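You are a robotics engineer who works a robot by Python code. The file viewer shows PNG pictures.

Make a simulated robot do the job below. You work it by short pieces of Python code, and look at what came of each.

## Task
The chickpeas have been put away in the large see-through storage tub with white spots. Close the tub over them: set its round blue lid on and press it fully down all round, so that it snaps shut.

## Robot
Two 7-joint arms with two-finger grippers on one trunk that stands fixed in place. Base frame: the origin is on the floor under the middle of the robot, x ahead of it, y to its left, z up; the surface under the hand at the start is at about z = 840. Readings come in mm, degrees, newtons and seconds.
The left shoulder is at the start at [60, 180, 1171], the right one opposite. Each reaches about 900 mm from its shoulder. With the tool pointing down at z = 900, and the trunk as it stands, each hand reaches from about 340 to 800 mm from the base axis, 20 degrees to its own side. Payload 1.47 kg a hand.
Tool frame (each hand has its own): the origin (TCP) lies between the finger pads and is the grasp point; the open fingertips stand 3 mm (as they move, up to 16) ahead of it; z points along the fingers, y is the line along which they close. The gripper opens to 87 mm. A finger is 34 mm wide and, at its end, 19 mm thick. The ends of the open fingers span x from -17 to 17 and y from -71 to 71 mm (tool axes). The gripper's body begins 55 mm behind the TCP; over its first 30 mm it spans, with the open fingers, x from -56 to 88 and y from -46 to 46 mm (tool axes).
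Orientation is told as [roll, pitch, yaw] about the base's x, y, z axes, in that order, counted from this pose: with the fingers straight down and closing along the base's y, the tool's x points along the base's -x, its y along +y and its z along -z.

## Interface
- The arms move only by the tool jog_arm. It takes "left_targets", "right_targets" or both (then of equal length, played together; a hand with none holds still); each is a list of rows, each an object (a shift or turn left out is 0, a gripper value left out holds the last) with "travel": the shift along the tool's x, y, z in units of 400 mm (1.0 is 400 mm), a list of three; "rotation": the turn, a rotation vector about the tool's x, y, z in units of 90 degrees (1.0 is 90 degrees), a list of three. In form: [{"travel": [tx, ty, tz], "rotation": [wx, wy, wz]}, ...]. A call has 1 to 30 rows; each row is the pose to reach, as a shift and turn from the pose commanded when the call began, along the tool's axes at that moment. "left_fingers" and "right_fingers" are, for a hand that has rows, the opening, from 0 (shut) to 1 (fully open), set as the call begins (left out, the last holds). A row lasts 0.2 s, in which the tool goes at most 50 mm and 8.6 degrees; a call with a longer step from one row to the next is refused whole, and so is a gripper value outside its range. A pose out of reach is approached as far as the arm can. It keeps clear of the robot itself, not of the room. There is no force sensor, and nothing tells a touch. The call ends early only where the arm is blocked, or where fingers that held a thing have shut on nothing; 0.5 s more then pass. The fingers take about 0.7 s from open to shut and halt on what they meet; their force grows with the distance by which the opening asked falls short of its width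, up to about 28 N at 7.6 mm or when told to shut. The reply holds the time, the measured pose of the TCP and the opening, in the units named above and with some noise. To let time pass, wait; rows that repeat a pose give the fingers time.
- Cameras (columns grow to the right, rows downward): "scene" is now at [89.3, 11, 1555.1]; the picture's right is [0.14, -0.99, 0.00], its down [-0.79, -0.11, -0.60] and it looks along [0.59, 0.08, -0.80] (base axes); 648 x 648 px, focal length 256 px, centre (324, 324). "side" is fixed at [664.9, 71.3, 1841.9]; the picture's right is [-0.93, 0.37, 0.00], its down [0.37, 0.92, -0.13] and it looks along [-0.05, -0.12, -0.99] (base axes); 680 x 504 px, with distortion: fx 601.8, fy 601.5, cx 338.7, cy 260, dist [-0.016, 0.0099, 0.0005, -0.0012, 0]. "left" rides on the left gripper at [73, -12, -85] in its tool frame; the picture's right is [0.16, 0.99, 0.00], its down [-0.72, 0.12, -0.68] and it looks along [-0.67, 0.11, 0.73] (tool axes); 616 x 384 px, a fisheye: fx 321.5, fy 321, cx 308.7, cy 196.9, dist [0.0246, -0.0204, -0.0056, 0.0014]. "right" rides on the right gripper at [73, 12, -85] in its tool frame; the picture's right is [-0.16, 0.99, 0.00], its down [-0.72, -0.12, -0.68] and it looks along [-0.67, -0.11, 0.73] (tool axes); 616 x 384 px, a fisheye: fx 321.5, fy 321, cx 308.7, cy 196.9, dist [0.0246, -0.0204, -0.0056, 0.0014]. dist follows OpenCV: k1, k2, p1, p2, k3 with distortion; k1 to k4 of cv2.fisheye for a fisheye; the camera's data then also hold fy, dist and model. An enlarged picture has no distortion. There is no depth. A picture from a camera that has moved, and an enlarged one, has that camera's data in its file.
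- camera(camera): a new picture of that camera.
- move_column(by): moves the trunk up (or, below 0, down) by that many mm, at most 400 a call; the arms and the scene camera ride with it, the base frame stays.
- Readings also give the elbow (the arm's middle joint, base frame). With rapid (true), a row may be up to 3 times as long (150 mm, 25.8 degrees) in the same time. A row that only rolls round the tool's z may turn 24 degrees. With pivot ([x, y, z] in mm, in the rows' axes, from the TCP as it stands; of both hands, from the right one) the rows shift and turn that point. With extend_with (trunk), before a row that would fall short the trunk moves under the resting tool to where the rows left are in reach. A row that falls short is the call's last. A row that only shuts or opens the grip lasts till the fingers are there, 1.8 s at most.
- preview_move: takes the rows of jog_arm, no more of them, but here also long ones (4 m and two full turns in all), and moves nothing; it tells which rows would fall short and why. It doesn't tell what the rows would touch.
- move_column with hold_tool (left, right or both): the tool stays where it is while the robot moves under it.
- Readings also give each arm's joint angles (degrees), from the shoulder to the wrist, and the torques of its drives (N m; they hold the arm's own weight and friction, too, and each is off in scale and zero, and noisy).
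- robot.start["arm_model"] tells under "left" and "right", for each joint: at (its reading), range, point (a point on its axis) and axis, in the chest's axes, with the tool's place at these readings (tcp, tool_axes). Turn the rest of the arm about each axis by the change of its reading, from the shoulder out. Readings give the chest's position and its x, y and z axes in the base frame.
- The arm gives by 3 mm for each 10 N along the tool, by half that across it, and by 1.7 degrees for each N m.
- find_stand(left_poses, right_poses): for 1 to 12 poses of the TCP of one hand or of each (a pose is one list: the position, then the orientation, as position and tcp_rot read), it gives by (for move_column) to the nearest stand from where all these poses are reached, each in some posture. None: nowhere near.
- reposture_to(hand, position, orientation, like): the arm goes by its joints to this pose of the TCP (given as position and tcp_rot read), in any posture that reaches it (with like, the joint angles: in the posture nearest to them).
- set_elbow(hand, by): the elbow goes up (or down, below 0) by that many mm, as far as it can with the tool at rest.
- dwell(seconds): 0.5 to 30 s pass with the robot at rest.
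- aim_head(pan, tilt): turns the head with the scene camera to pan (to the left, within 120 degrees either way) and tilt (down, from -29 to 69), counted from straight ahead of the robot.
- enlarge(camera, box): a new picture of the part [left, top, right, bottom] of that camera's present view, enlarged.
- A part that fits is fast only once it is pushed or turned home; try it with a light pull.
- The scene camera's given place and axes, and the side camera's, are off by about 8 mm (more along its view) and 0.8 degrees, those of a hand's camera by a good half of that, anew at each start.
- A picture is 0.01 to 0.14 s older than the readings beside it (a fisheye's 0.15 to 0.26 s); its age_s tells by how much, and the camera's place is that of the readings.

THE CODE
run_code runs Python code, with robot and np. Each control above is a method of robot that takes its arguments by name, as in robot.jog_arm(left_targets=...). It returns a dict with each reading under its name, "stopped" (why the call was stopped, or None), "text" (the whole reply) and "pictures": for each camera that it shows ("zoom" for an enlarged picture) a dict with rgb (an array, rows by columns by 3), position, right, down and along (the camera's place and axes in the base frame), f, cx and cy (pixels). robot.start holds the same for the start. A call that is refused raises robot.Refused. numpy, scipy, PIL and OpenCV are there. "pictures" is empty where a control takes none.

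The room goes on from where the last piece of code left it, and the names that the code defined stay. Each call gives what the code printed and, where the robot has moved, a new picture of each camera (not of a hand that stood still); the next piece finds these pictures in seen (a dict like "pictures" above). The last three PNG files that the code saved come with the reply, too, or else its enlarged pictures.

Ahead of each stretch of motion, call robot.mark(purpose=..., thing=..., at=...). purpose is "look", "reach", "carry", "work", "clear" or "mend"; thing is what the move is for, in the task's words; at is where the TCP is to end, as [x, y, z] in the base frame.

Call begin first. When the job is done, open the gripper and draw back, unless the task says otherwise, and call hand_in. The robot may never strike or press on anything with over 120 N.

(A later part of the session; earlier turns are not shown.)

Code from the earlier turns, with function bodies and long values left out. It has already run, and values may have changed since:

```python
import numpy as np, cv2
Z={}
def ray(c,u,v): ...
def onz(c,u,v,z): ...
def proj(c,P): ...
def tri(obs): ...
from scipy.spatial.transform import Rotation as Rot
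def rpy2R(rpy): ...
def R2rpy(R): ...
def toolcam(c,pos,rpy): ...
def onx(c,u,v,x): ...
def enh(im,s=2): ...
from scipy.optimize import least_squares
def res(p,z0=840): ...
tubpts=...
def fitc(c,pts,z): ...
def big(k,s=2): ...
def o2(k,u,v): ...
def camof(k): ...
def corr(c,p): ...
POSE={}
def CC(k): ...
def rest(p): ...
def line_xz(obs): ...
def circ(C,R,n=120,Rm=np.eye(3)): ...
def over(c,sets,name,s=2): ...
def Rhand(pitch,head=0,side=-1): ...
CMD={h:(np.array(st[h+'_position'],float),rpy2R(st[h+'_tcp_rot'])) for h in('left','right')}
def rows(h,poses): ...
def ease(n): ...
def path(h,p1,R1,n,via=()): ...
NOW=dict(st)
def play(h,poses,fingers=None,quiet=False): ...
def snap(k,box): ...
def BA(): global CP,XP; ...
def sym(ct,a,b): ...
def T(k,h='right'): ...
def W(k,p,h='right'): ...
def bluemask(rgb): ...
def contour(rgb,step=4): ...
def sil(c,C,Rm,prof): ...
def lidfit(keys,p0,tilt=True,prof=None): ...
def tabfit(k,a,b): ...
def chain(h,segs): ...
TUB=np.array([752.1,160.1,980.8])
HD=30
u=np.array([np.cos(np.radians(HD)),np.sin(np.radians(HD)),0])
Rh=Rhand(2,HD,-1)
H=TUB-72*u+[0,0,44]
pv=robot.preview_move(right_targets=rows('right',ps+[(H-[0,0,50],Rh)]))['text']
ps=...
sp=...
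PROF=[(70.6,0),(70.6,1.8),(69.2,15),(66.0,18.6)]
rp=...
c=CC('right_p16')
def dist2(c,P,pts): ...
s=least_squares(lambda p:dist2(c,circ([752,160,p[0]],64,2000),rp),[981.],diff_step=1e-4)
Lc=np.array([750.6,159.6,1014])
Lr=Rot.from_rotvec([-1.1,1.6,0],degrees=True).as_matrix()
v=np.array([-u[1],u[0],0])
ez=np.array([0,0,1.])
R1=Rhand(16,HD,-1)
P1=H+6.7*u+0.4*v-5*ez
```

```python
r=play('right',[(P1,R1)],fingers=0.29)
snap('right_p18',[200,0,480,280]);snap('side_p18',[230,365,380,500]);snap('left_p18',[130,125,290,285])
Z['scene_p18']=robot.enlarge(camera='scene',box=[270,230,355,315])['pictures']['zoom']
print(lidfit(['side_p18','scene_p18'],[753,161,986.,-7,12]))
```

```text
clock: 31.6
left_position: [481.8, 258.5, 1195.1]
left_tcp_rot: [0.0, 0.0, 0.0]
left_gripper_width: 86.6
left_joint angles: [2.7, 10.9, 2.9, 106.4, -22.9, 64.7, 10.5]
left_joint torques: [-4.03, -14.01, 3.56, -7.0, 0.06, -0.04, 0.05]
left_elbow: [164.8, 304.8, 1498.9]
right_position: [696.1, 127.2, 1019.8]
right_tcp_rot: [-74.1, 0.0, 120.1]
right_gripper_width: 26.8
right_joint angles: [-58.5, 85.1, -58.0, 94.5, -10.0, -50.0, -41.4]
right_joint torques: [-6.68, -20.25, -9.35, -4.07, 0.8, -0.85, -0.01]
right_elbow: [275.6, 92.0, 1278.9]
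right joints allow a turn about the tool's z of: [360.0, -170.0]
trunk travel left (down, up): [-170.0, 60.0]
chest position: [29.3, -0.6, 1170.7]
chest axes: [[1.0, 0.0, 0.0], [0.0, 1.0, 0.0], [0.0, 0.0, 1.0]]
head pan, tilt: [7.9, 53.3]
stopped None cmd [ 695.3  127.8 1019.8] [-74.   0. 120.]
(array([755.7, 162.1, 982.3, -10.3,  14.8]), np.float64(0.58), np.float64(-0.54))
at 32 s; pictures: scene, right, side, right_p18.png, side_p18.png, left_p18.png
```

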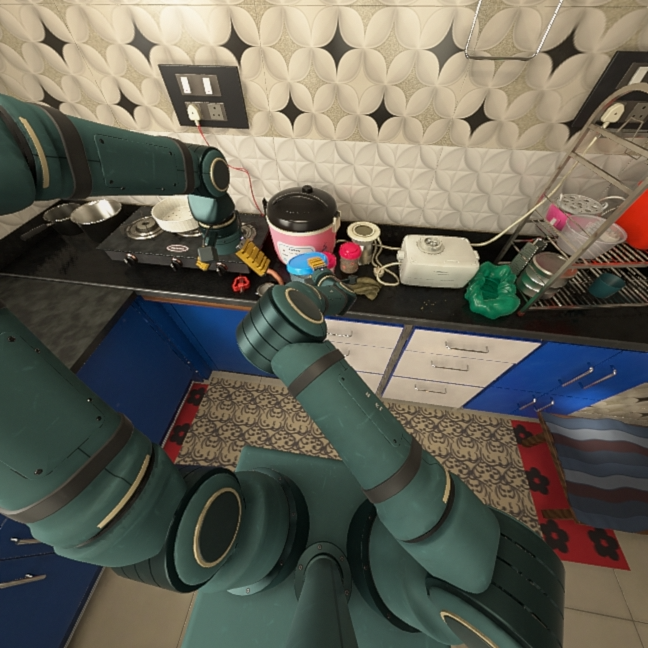

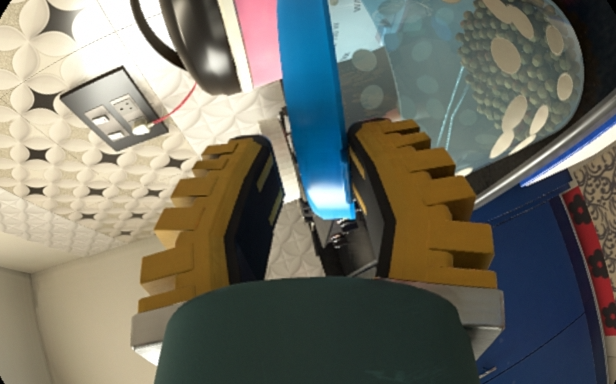

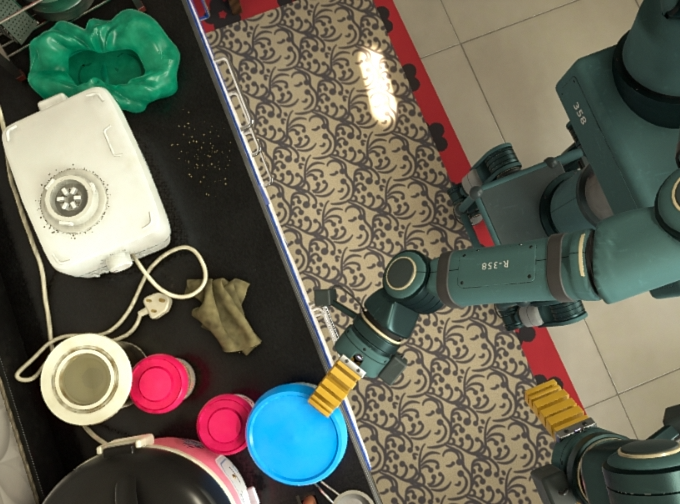

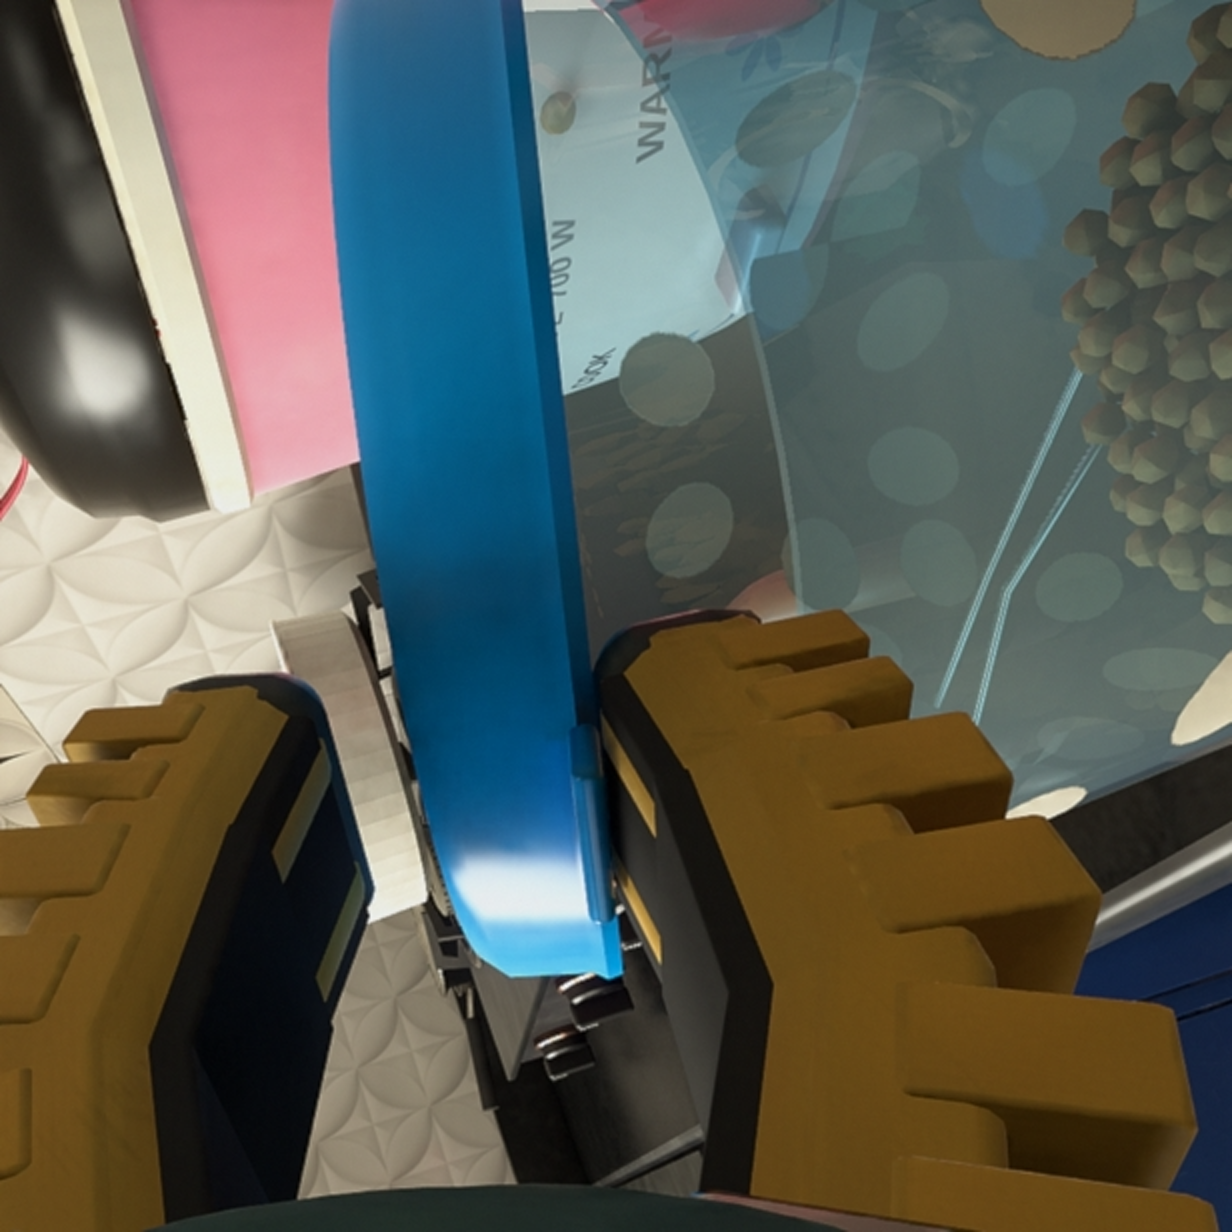

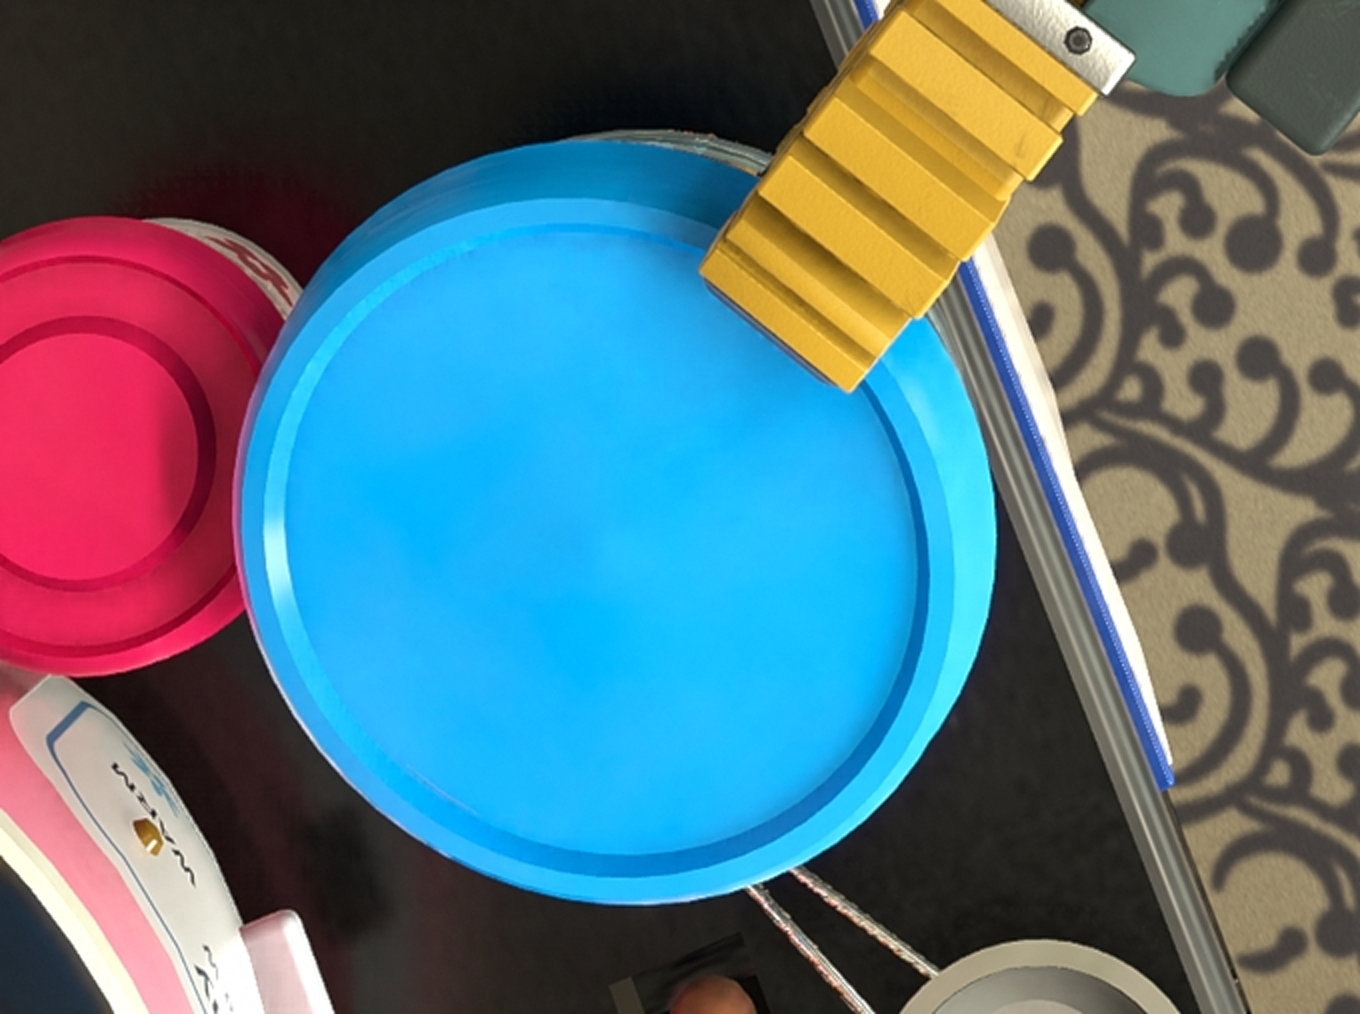

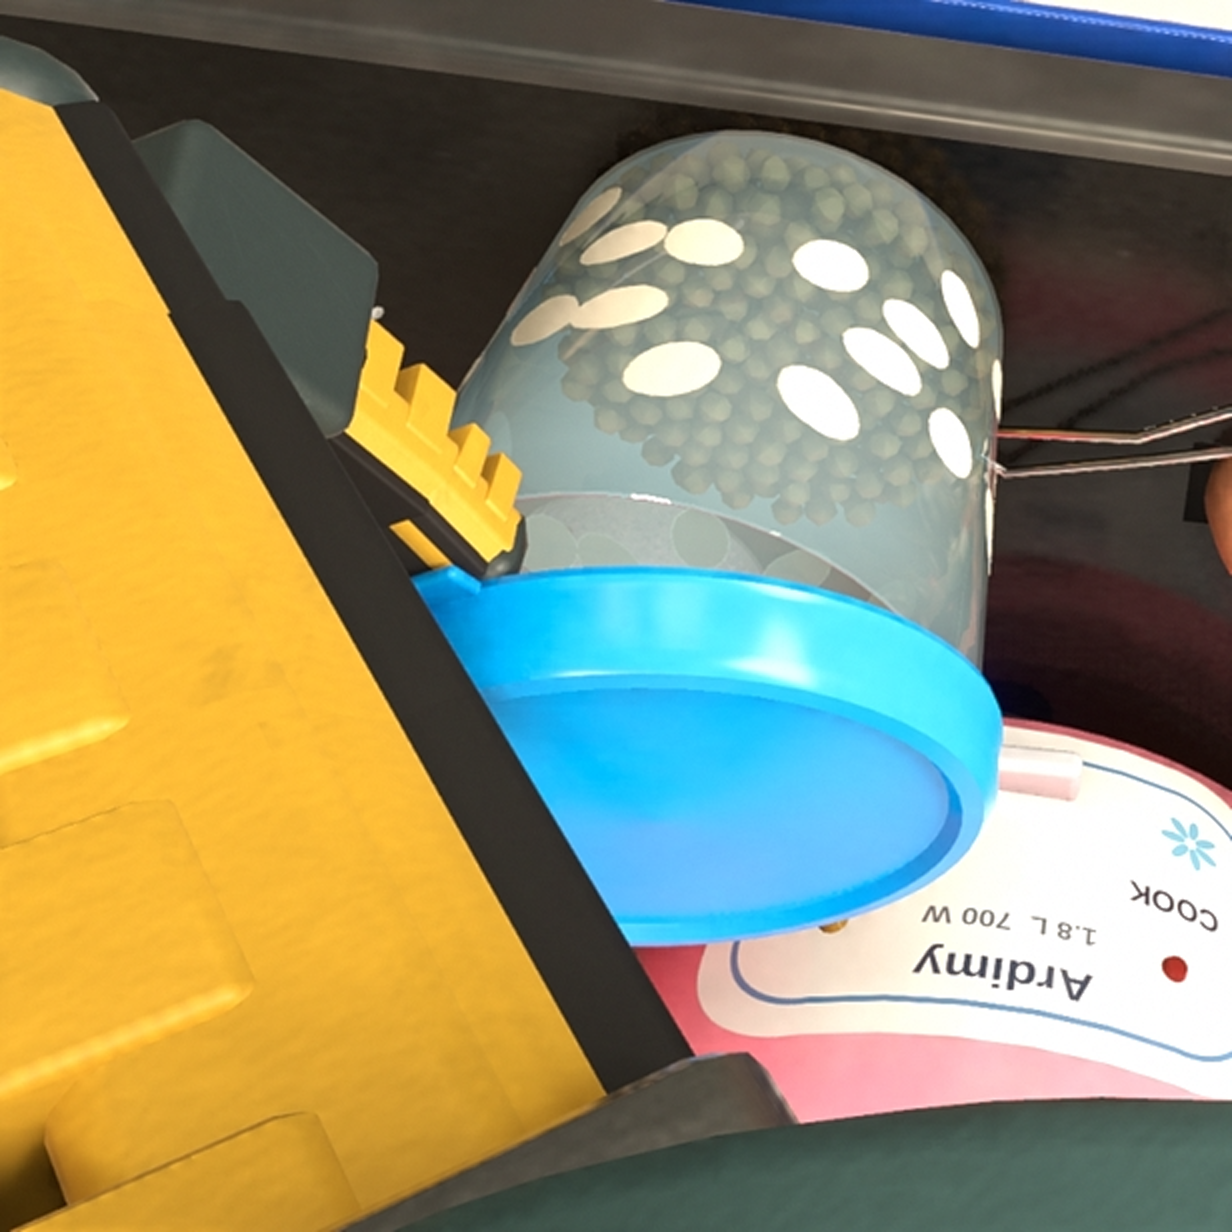

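```python
ks=[k for k in Z if k.startswith('right_p') and k in POSE]
Tm={a:np.mean([T(k)[a] for k in ks],0) for a in('position','right','down','along')};print(Tm)
def TM(k): d=dict(Z[k]);d.update(Tm);return d
def WM(k):
    d=TM(k);R=rpy2R(POSE[k]['right_tcp_rot']);d['position']=np.array(POSE[k]['right_position'])+R@d['position']
    for a in('right','down','along'): d[a]=R@d[a]
    return d
TUB=np.array([751.5,160.7,981.5])
def sz(P): return np.array([(P-TUB)@u,P[2]-TUB[2]])
for k,L in {'right_p18':[('dome out',755,618,14),('dome mid',700,610,12),('dome in',625,630,12),('pad',600,680,13),('rib1f',840,608,16.3),('rib1b',868,637,16.3),('rib2',890,655,16.3),('rib3',968,712,16.3)],
 'right_p17':[('dome out',715,624,14),('dome mid',660,614,12),('pad',562,682,13),('rib1f',797,617,16.3),('rib1b',820,648,16.3),('rib2',838,665,16.3),('rib3',893,706,16.3)]}.items():
    for nm,a,b,x in L:
        p=onx(TM(k),a/2,b/2,x);print(k,nm,p,sz(W(k,p)))
RP={'right_p16':rp,'right_p18':np.array([(600,5),(650,70),(700,160),(750,310),(783,450),(802,608)])/2,'right_p17':np.array([(482,70),(495,35),(515,3),(615,5),(660,70),(710,165),(757,305),(790,450),(809,620)])/2}
def fr(p): return np.concatenate([dist2(WM(k),circ(p,64.3,3000),q) for k,q in RP.items()]+[(p[:2]-TUB[:2])*2])
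s=least_squares(fr,TUB+[0,0,1.5],diff_step=3e-4);print(s.x,s.fun)
over(WM('right_p18'),[circ(s.x,64.3,240)],'o1')
```

```text
{'position': array([ 74.1,  10.8, -85.6]), 'right': array([-0.2,  1. ,  0. ]), 'down': array([-0.7, -0.1, -0.7]), 'along': array([-0.7, -0.1,  0.7])}
right_p18 dome out [14.  31.  14.4] [-59.3   4.5]
right_p18 dome mid [12.  26.6 20.7] [-52.1   7. ]
right_p18 dome in [12.  18.6 18.8] [-51.8  15.3]
right_p18 pad [13.  15.2  8.5] [-60.7  21.4]
right_p18 rib1f [16.3 38.  10.4] [-65.1  -1.1]
right_p18 rib1b [16.3 39.2  4.9] [-70.8  -0.7]
right_p18 rib2 [16.3 40.2  1.5] [-74.3  -0.8]
right_p18 rib3 [16.3 43.8 -8.1] [-84.5  -1.6]
right_p17 dome out [14.  27.1 14.3] [-58.5   8.3]
right_p17 dome mid [12.  22.5 21. ] [-50.8  10.9]
right_p17 pad [13.  11.5  9. ] [-59.4  24.7]
right_p17 rib1f [16.3 34.   9.8] [-64.7   3. ]
right_p17 rib1b [16.3 34.8  4.1] [-70.5   3.7]
right_p17 rib2 [16.3 35.6  1. ] [-73.7   3.8]
right_p17 rib3 [16.3 38.4 -6. ] [-81.2   3. ]
[748.5 161.1 982.9] [ 4.9  5.2  5.1  5.5  4.7  3.8  0.7  3.   0.2  0.1  1.1  0.5  3.2  0.5
  0.   1.6  0.2  0.8  2.8  4.8  5.3  5.   5.9  4.3  5.2  4.   2.9  0.4
 -5.9  0.7]
at 32 s; pictures: o1.png
```

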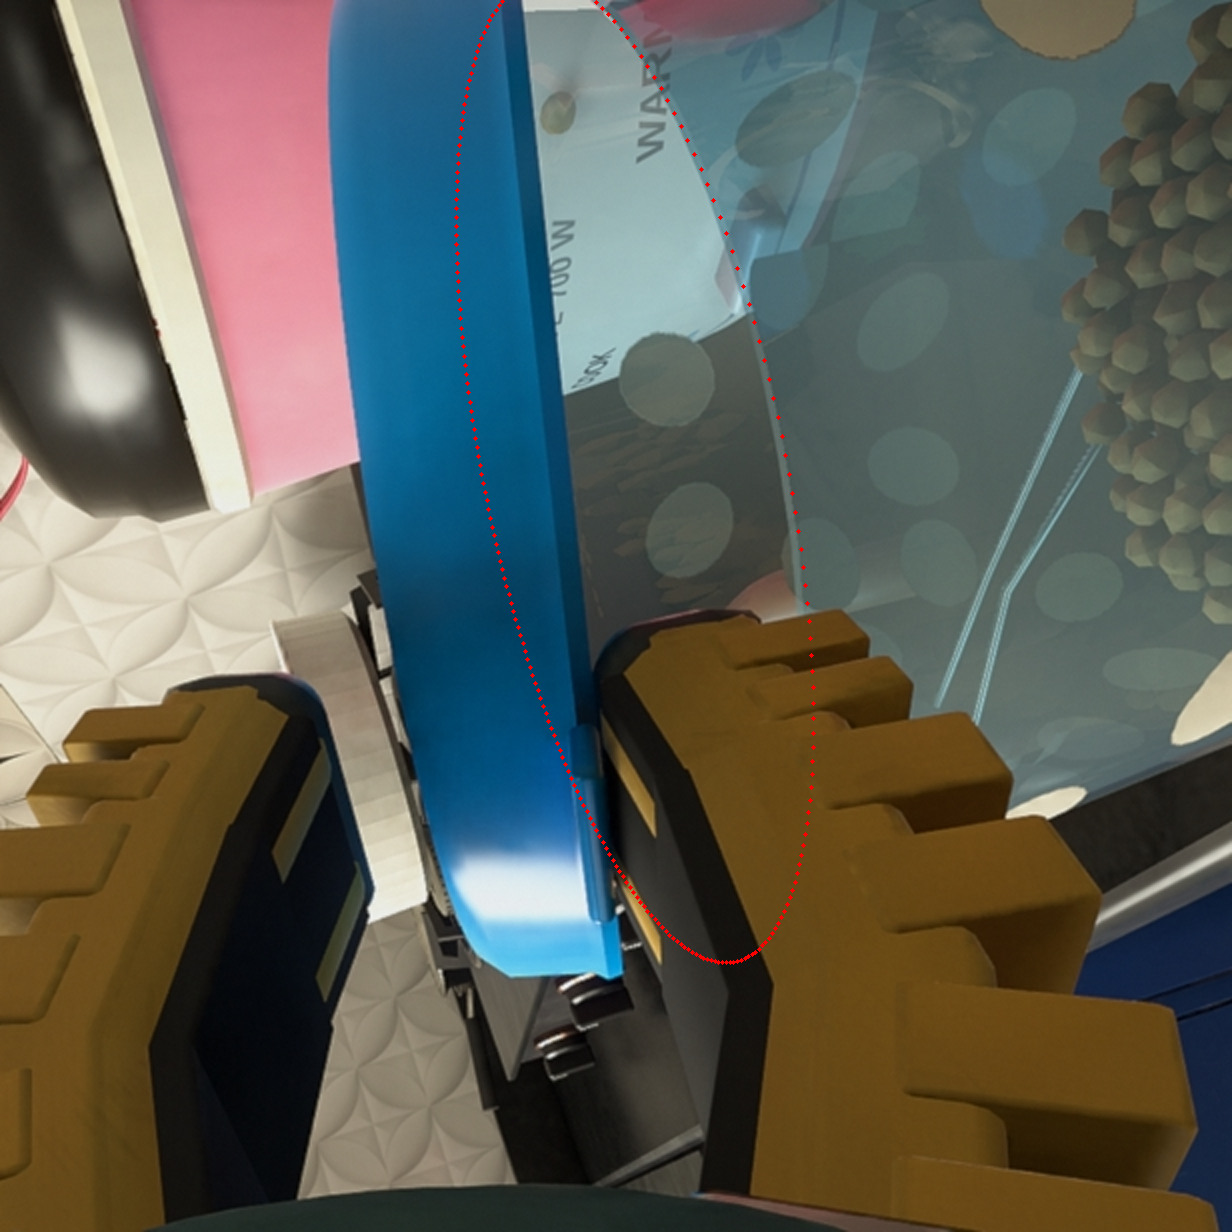

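```python
P2=P1-3.5*u-1.5*ez
r=play('right',path('right',P2,R1,2),quiet=True);print(r['right_position'],r['right_joint torques'])
def look(n,p0,show=True):
    snap(f'right_p{n}',[200,0,480,280]);snap(f'side_p{n}',[230,365,380,500]);snap(f'left_p{n}',[130,125,290,285])
    Z[f'scene_p{n}']=robot.enlarge(camera='scene',box=[270,230,355,315])['pictures']['zoom']
    q=lidfit([f'side_p{n}',f'scene_p{n}'],p0);print(q,'s,v,z',(q[0][:3]-TUB)@np.stack([u,v,ez],1));return q[0]
q=look(19,[753,161,982.,-10,14])
```

```text
stopped None cmd [ 692.3  126.  1018.3] [-74.   0. 120.]
[692.8, 126.4, 1018.8] [-6.71, -19.76, -9.1, -4.13, 0.87, -0.88, -0.04]
(array([757. , 162.5, 980.6,  -9.7,  13.2]), np.float64(0.65), np.float64(-0.59)) s,v,z [ 5.6 -1.2 -0.9]
at 32 s; pictures: scene, side, right_p19.png, side_p19.png, left_p19.png
```

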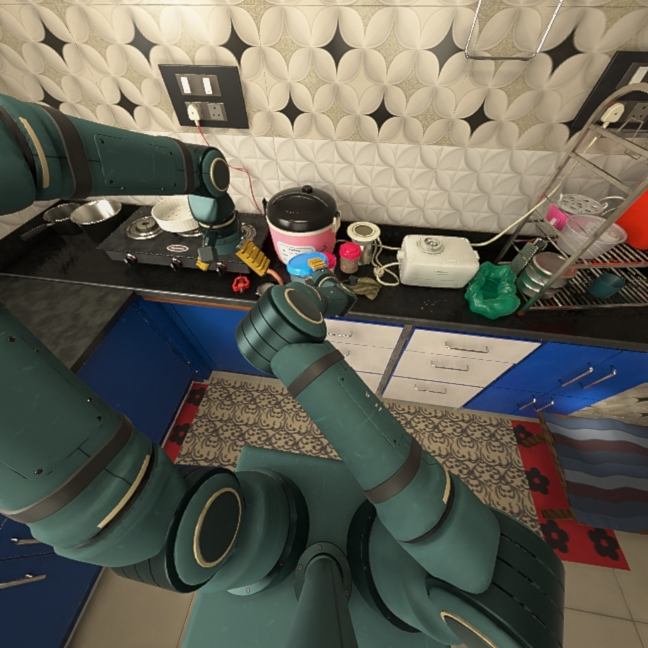

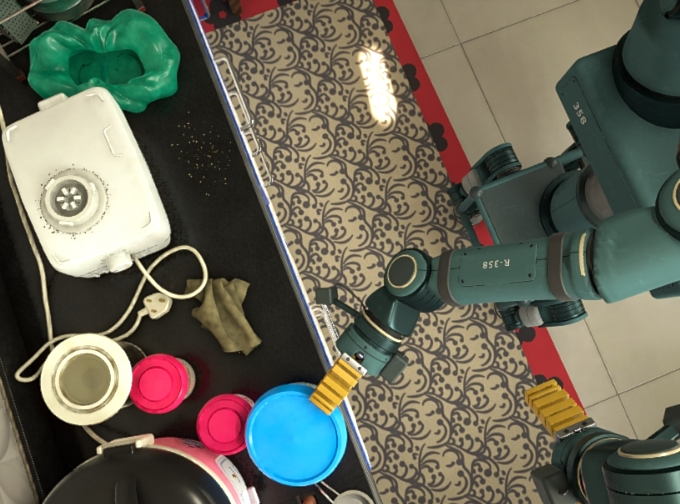

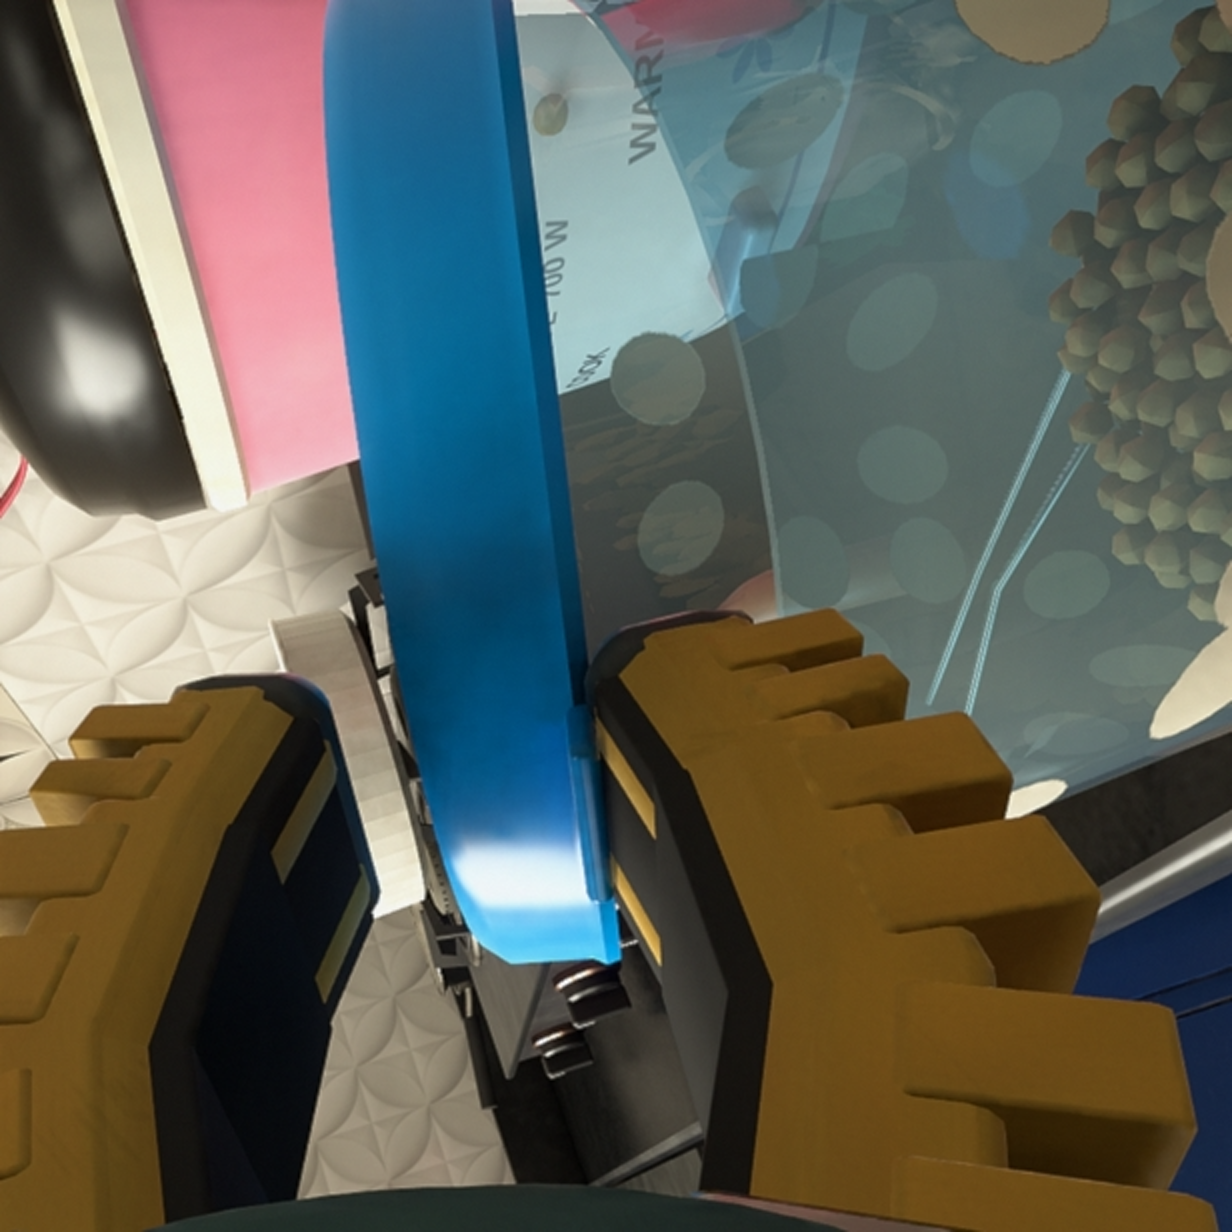

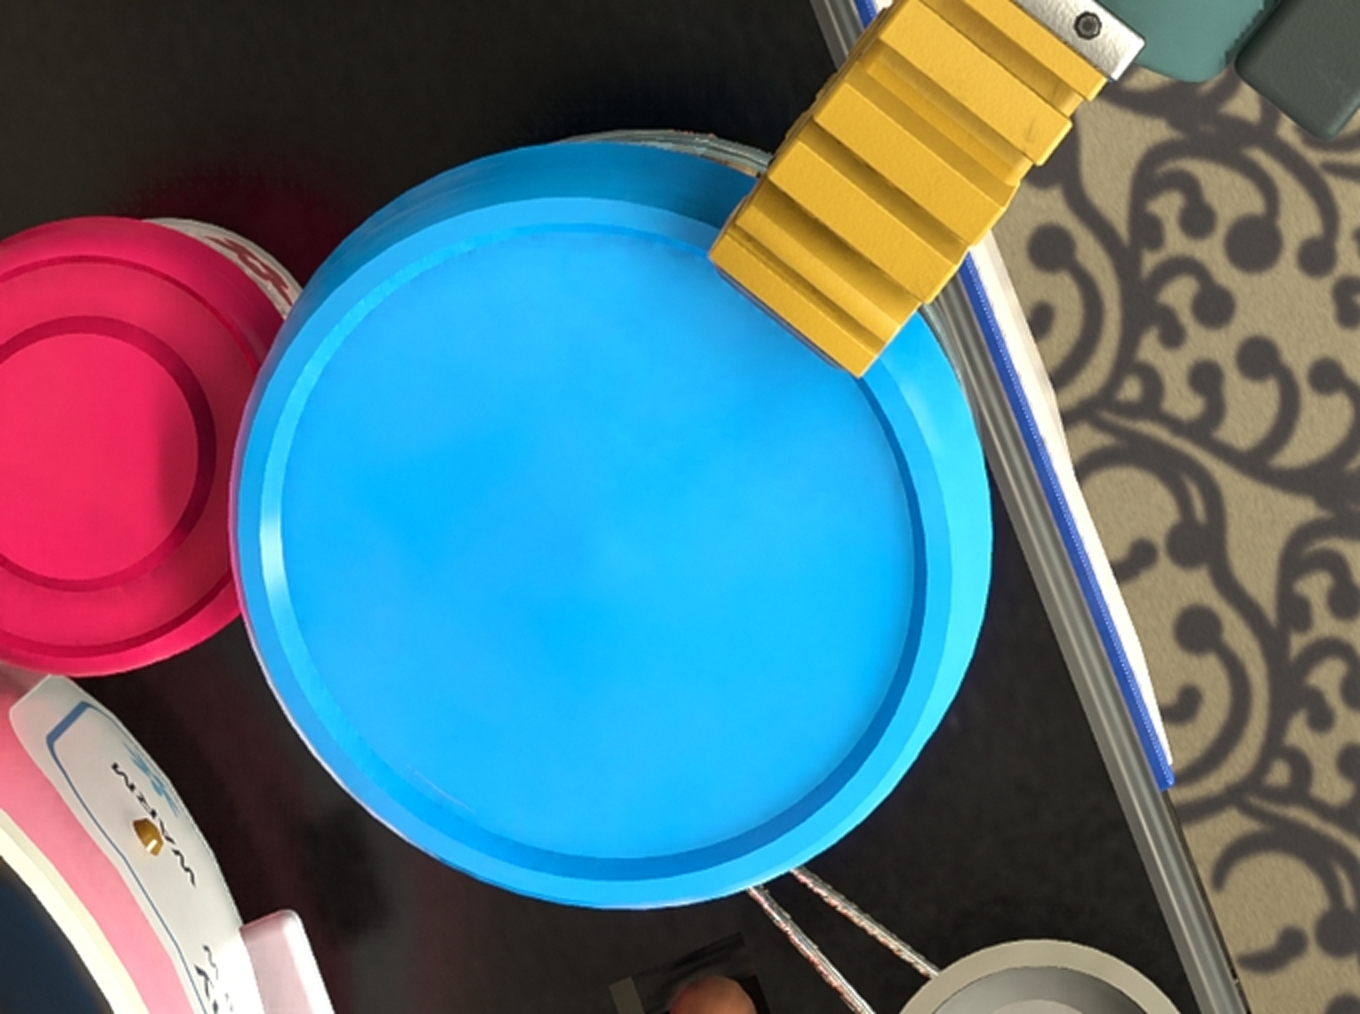

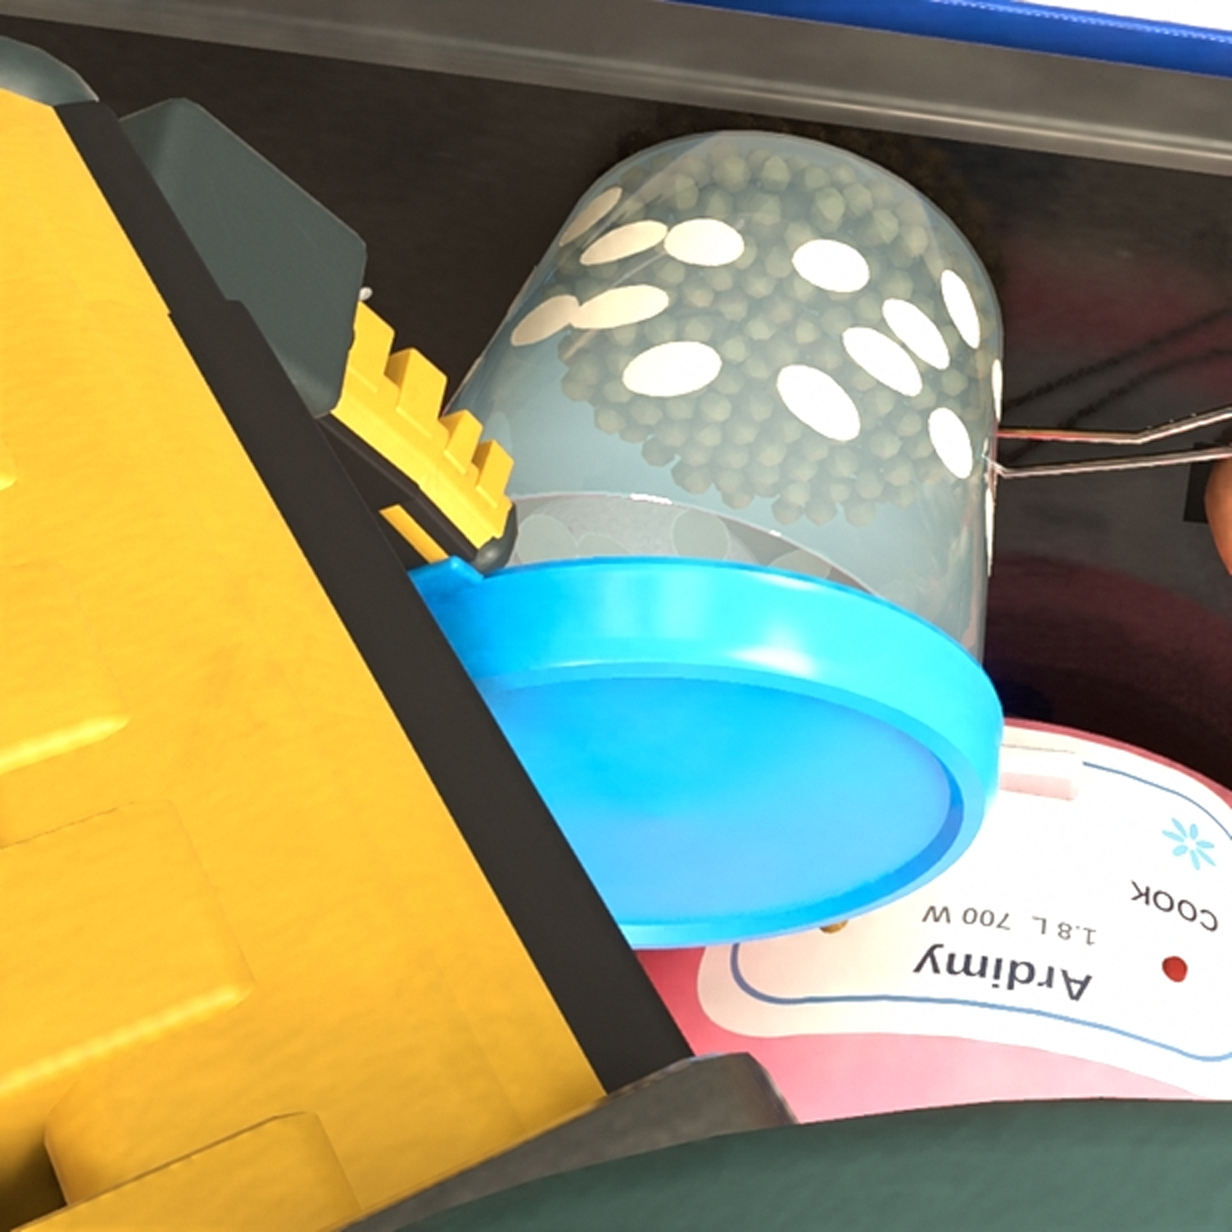

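```python
snap('side_c',[40,330,360,504]);snap('scene_c',[255,175,365,285]);snap('left_c',[150,170,340,300]);
```

```text
at 32 s; pictures: side_c.png, scene_c.png, left_c.png
```

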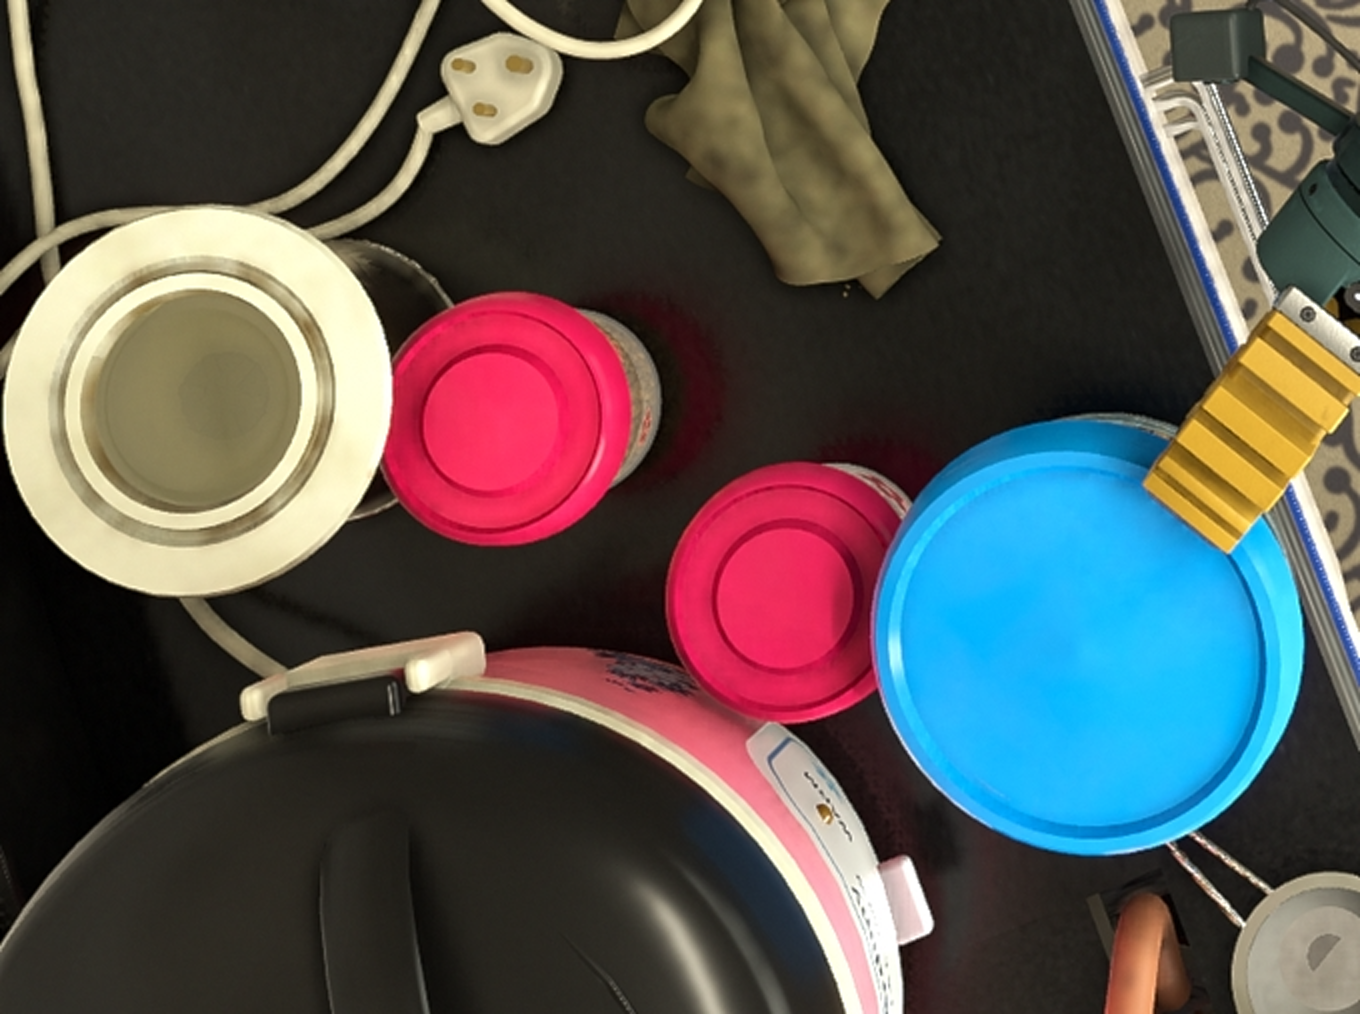

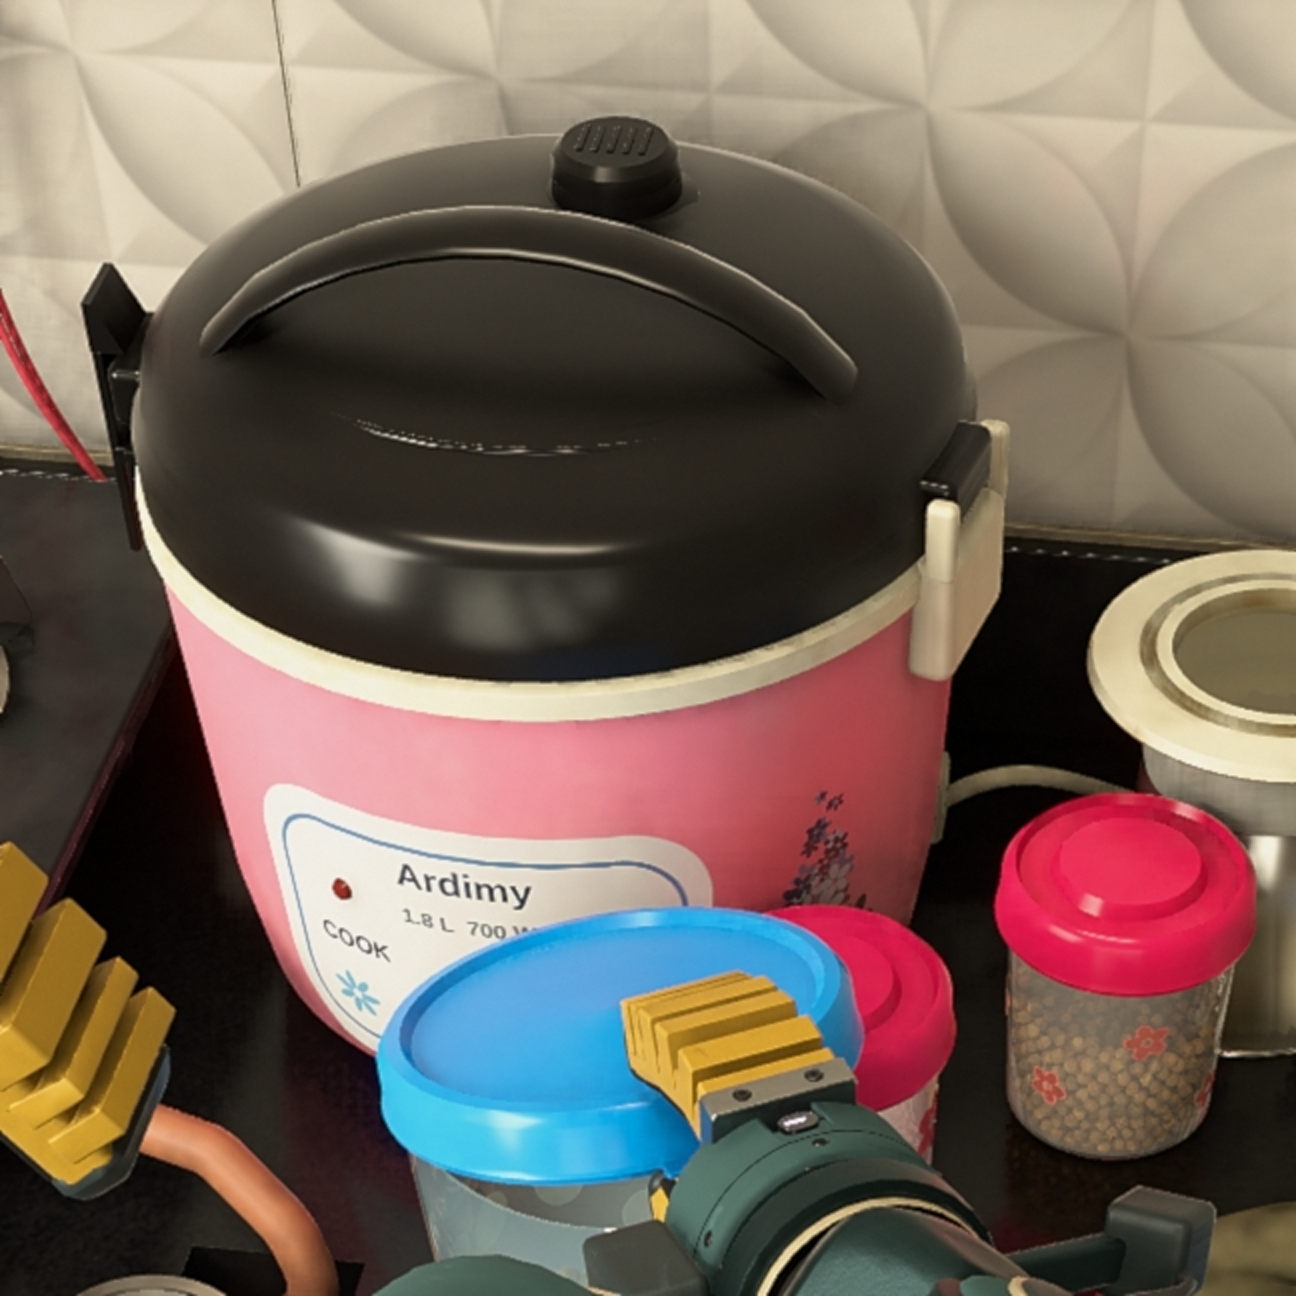

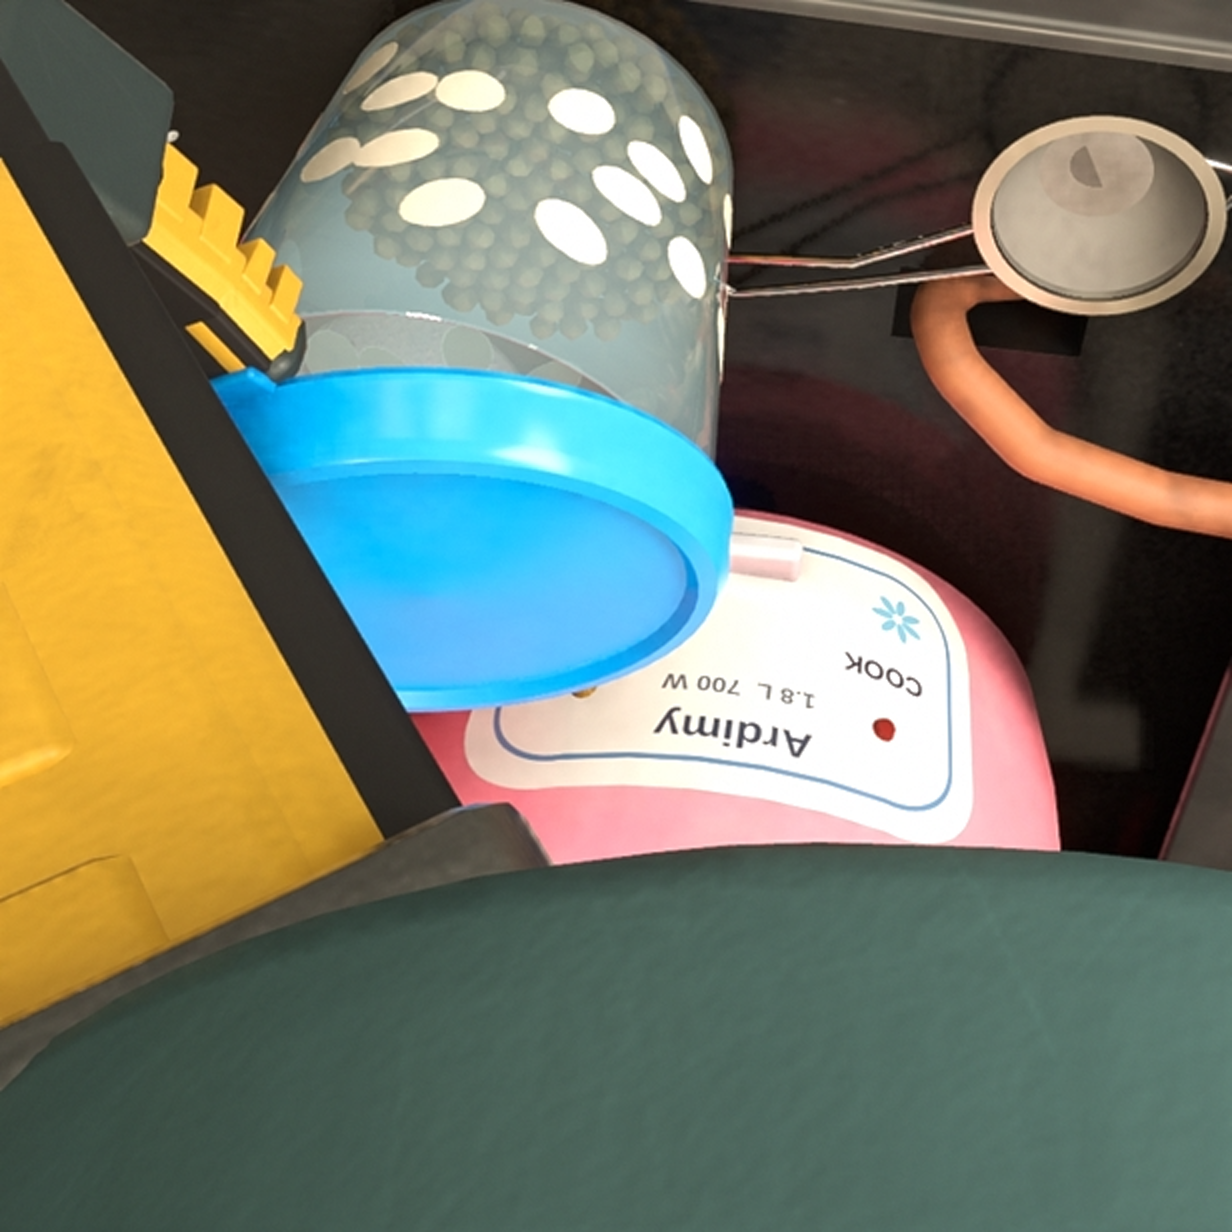

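```python
def fit3(obs,p0):
    def f(p): return np.concatenate([[np.hypot(*(onz(CC(k),a/2,b/2,p[2])-p[:3])[:2])-p[3] for a,b in pts] for k,pts in obs.items()])
    s=least_squares(f,p0);return s.x,s.fun.std()
CK=fit3({'side_c':[(470,678),(560,695),(640,730),(720,787),(790,867),(835,945),(860,1010),(170,768),(240,722)],'scene_c':[(165,582),(230,645),(330,690),(450,715),(560,722),(680,712),(800,678),(900,620)]},[1000,220,1020,135]);print(CK)
print(fit3({'side_c':[(712,594),(735,540),(787,519),(840,542),(860,595),(838,648),(787,668),(735,648)],'scene_b':[(765,250),(745,222),(700,207),(660,212),(745,280)]},[845,115,935,25]))
def Rleft(tilt,head):
    t=np.radians(tilt);z=np.array([np.sin(t),0,-np.cos(t)]);y=np.array([0,1.,0]);x=np.cross(y,z)
    return Rot.from_euler('z',head,degrees=True).as_matrix()@np.stack([x,y,z],1)
CMD['left']=(np.array(NOW['left_position'],float),rpy2R(NOW['left_tcp_rot']))
for tl in (5,10,15,20,25):
    print(tl,robot.preview_move(left_targets=rows('left',[([820,200,1040],Rleft(tl,30)),([837,210,985],Rleft(tl,30))]))['text'])
for x in (752,800,812):
  for tl in (0,8):
    print(x,tl,robot.preview_move(left_targets=rows('left',[([x,160,1020],Rleft(tl,0)),([x,160,975],Rleft(tl,0))]))['text'])
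```

```text
(array([ 994.2,  223.7, 1021.5,  136.4]), np.float64(0.7727869012646524))
(array([853.3, 118.6, 939.6,  24.5]), np.float64(1.0163137810964713))
5 left hand would fall short: row 1, 2 (row 1: the arm is stretched; short by 53.0 mm and 4.0 degrees; no clear posture reaches the last pose from here; with extend_with the robot looks for a place from which the rows are in reach)
10 left hand would fall short: row 1, 2 (row 1: the arm is stretched; short by 36.0 mm and 3.0 degrees; no clear posture reaches the last pose from here; with extend_with the robot looks for a place from which the rows are in reach)
15 left hand would fall short: row 1, 2 (row 1: the arm is stretched; short by 23.0 mm and 2.0 degrees; no clear posture reaches the last pose from here; it does with the tool turned by [-7.0, -29.0, -5.0] degrees about the base axes; with extend_with the robot looks for a place from which the rows are in reach)
20 left hand would fall short: row 2 (row 2: the arm is stretched; short by 59.0 mm and 0.0 degrees; no clear posture reaches the last pose from here; it does with the tool turned by [-7.0, -28.0, -7.0] degrees about the base axes; with extend_with the robot looks for a place from which the rows are in reach)
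25 left hand would fall short: row 2 (row 2: the arm would meet the other arm; short by 8.0 mm and 0.0 degrees; no clear posture reaches the last pose from here; it does with the tool turned by [-6.0, -28.0, -9.0] degrees about the base axes; with extend_with the robot looks for a place from which the rows are in reach)
752 0 every row is in reach
752 8 every row is in reach
800 0 left hand would fall short: row 1, 2 (row 1: the arm is stretched; short by 47.0 mm and 0.0 degrees; no clear posture reaches the last pose from here; it does with the tool turned by [0.0, -30.0, 0.0] degrees about the base axes; with extend_with the robot looks for a place from which the rows are in reach)
800 8 left hand would fall short: row 1, 2 (row 1: the arm would meet the other arm; short by 22.0 mm and 0.0 degrees; no clear posture reaches the last pose from here; it does with the tool turned by [-21.0, -21.0, -3.0] degrees about the base axes; with extend_with the robot looks for a place from which the rows are in reach)
812 0 left hand would fall short: row 1, 2 (row 1: the arm is stretched; short by 61.0 mm and 0.0 degrees; no clear posture reaches the last pose from here; with extend_with the robot looks for a place from which the rows are in reach)
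812 8 left hand would fall short: row 1, 2 (row 1: the arm is stretched; short by 36.0 mm and 1.0 degrees; no clear posture reaches the last pose from here; it does with the tool turned by [0.0, -30.0, 0.0] degrees about the base axes; with extend_with the robot looks for a place from which the rows are in reach)
at 32 s; pictures: scene, side
```

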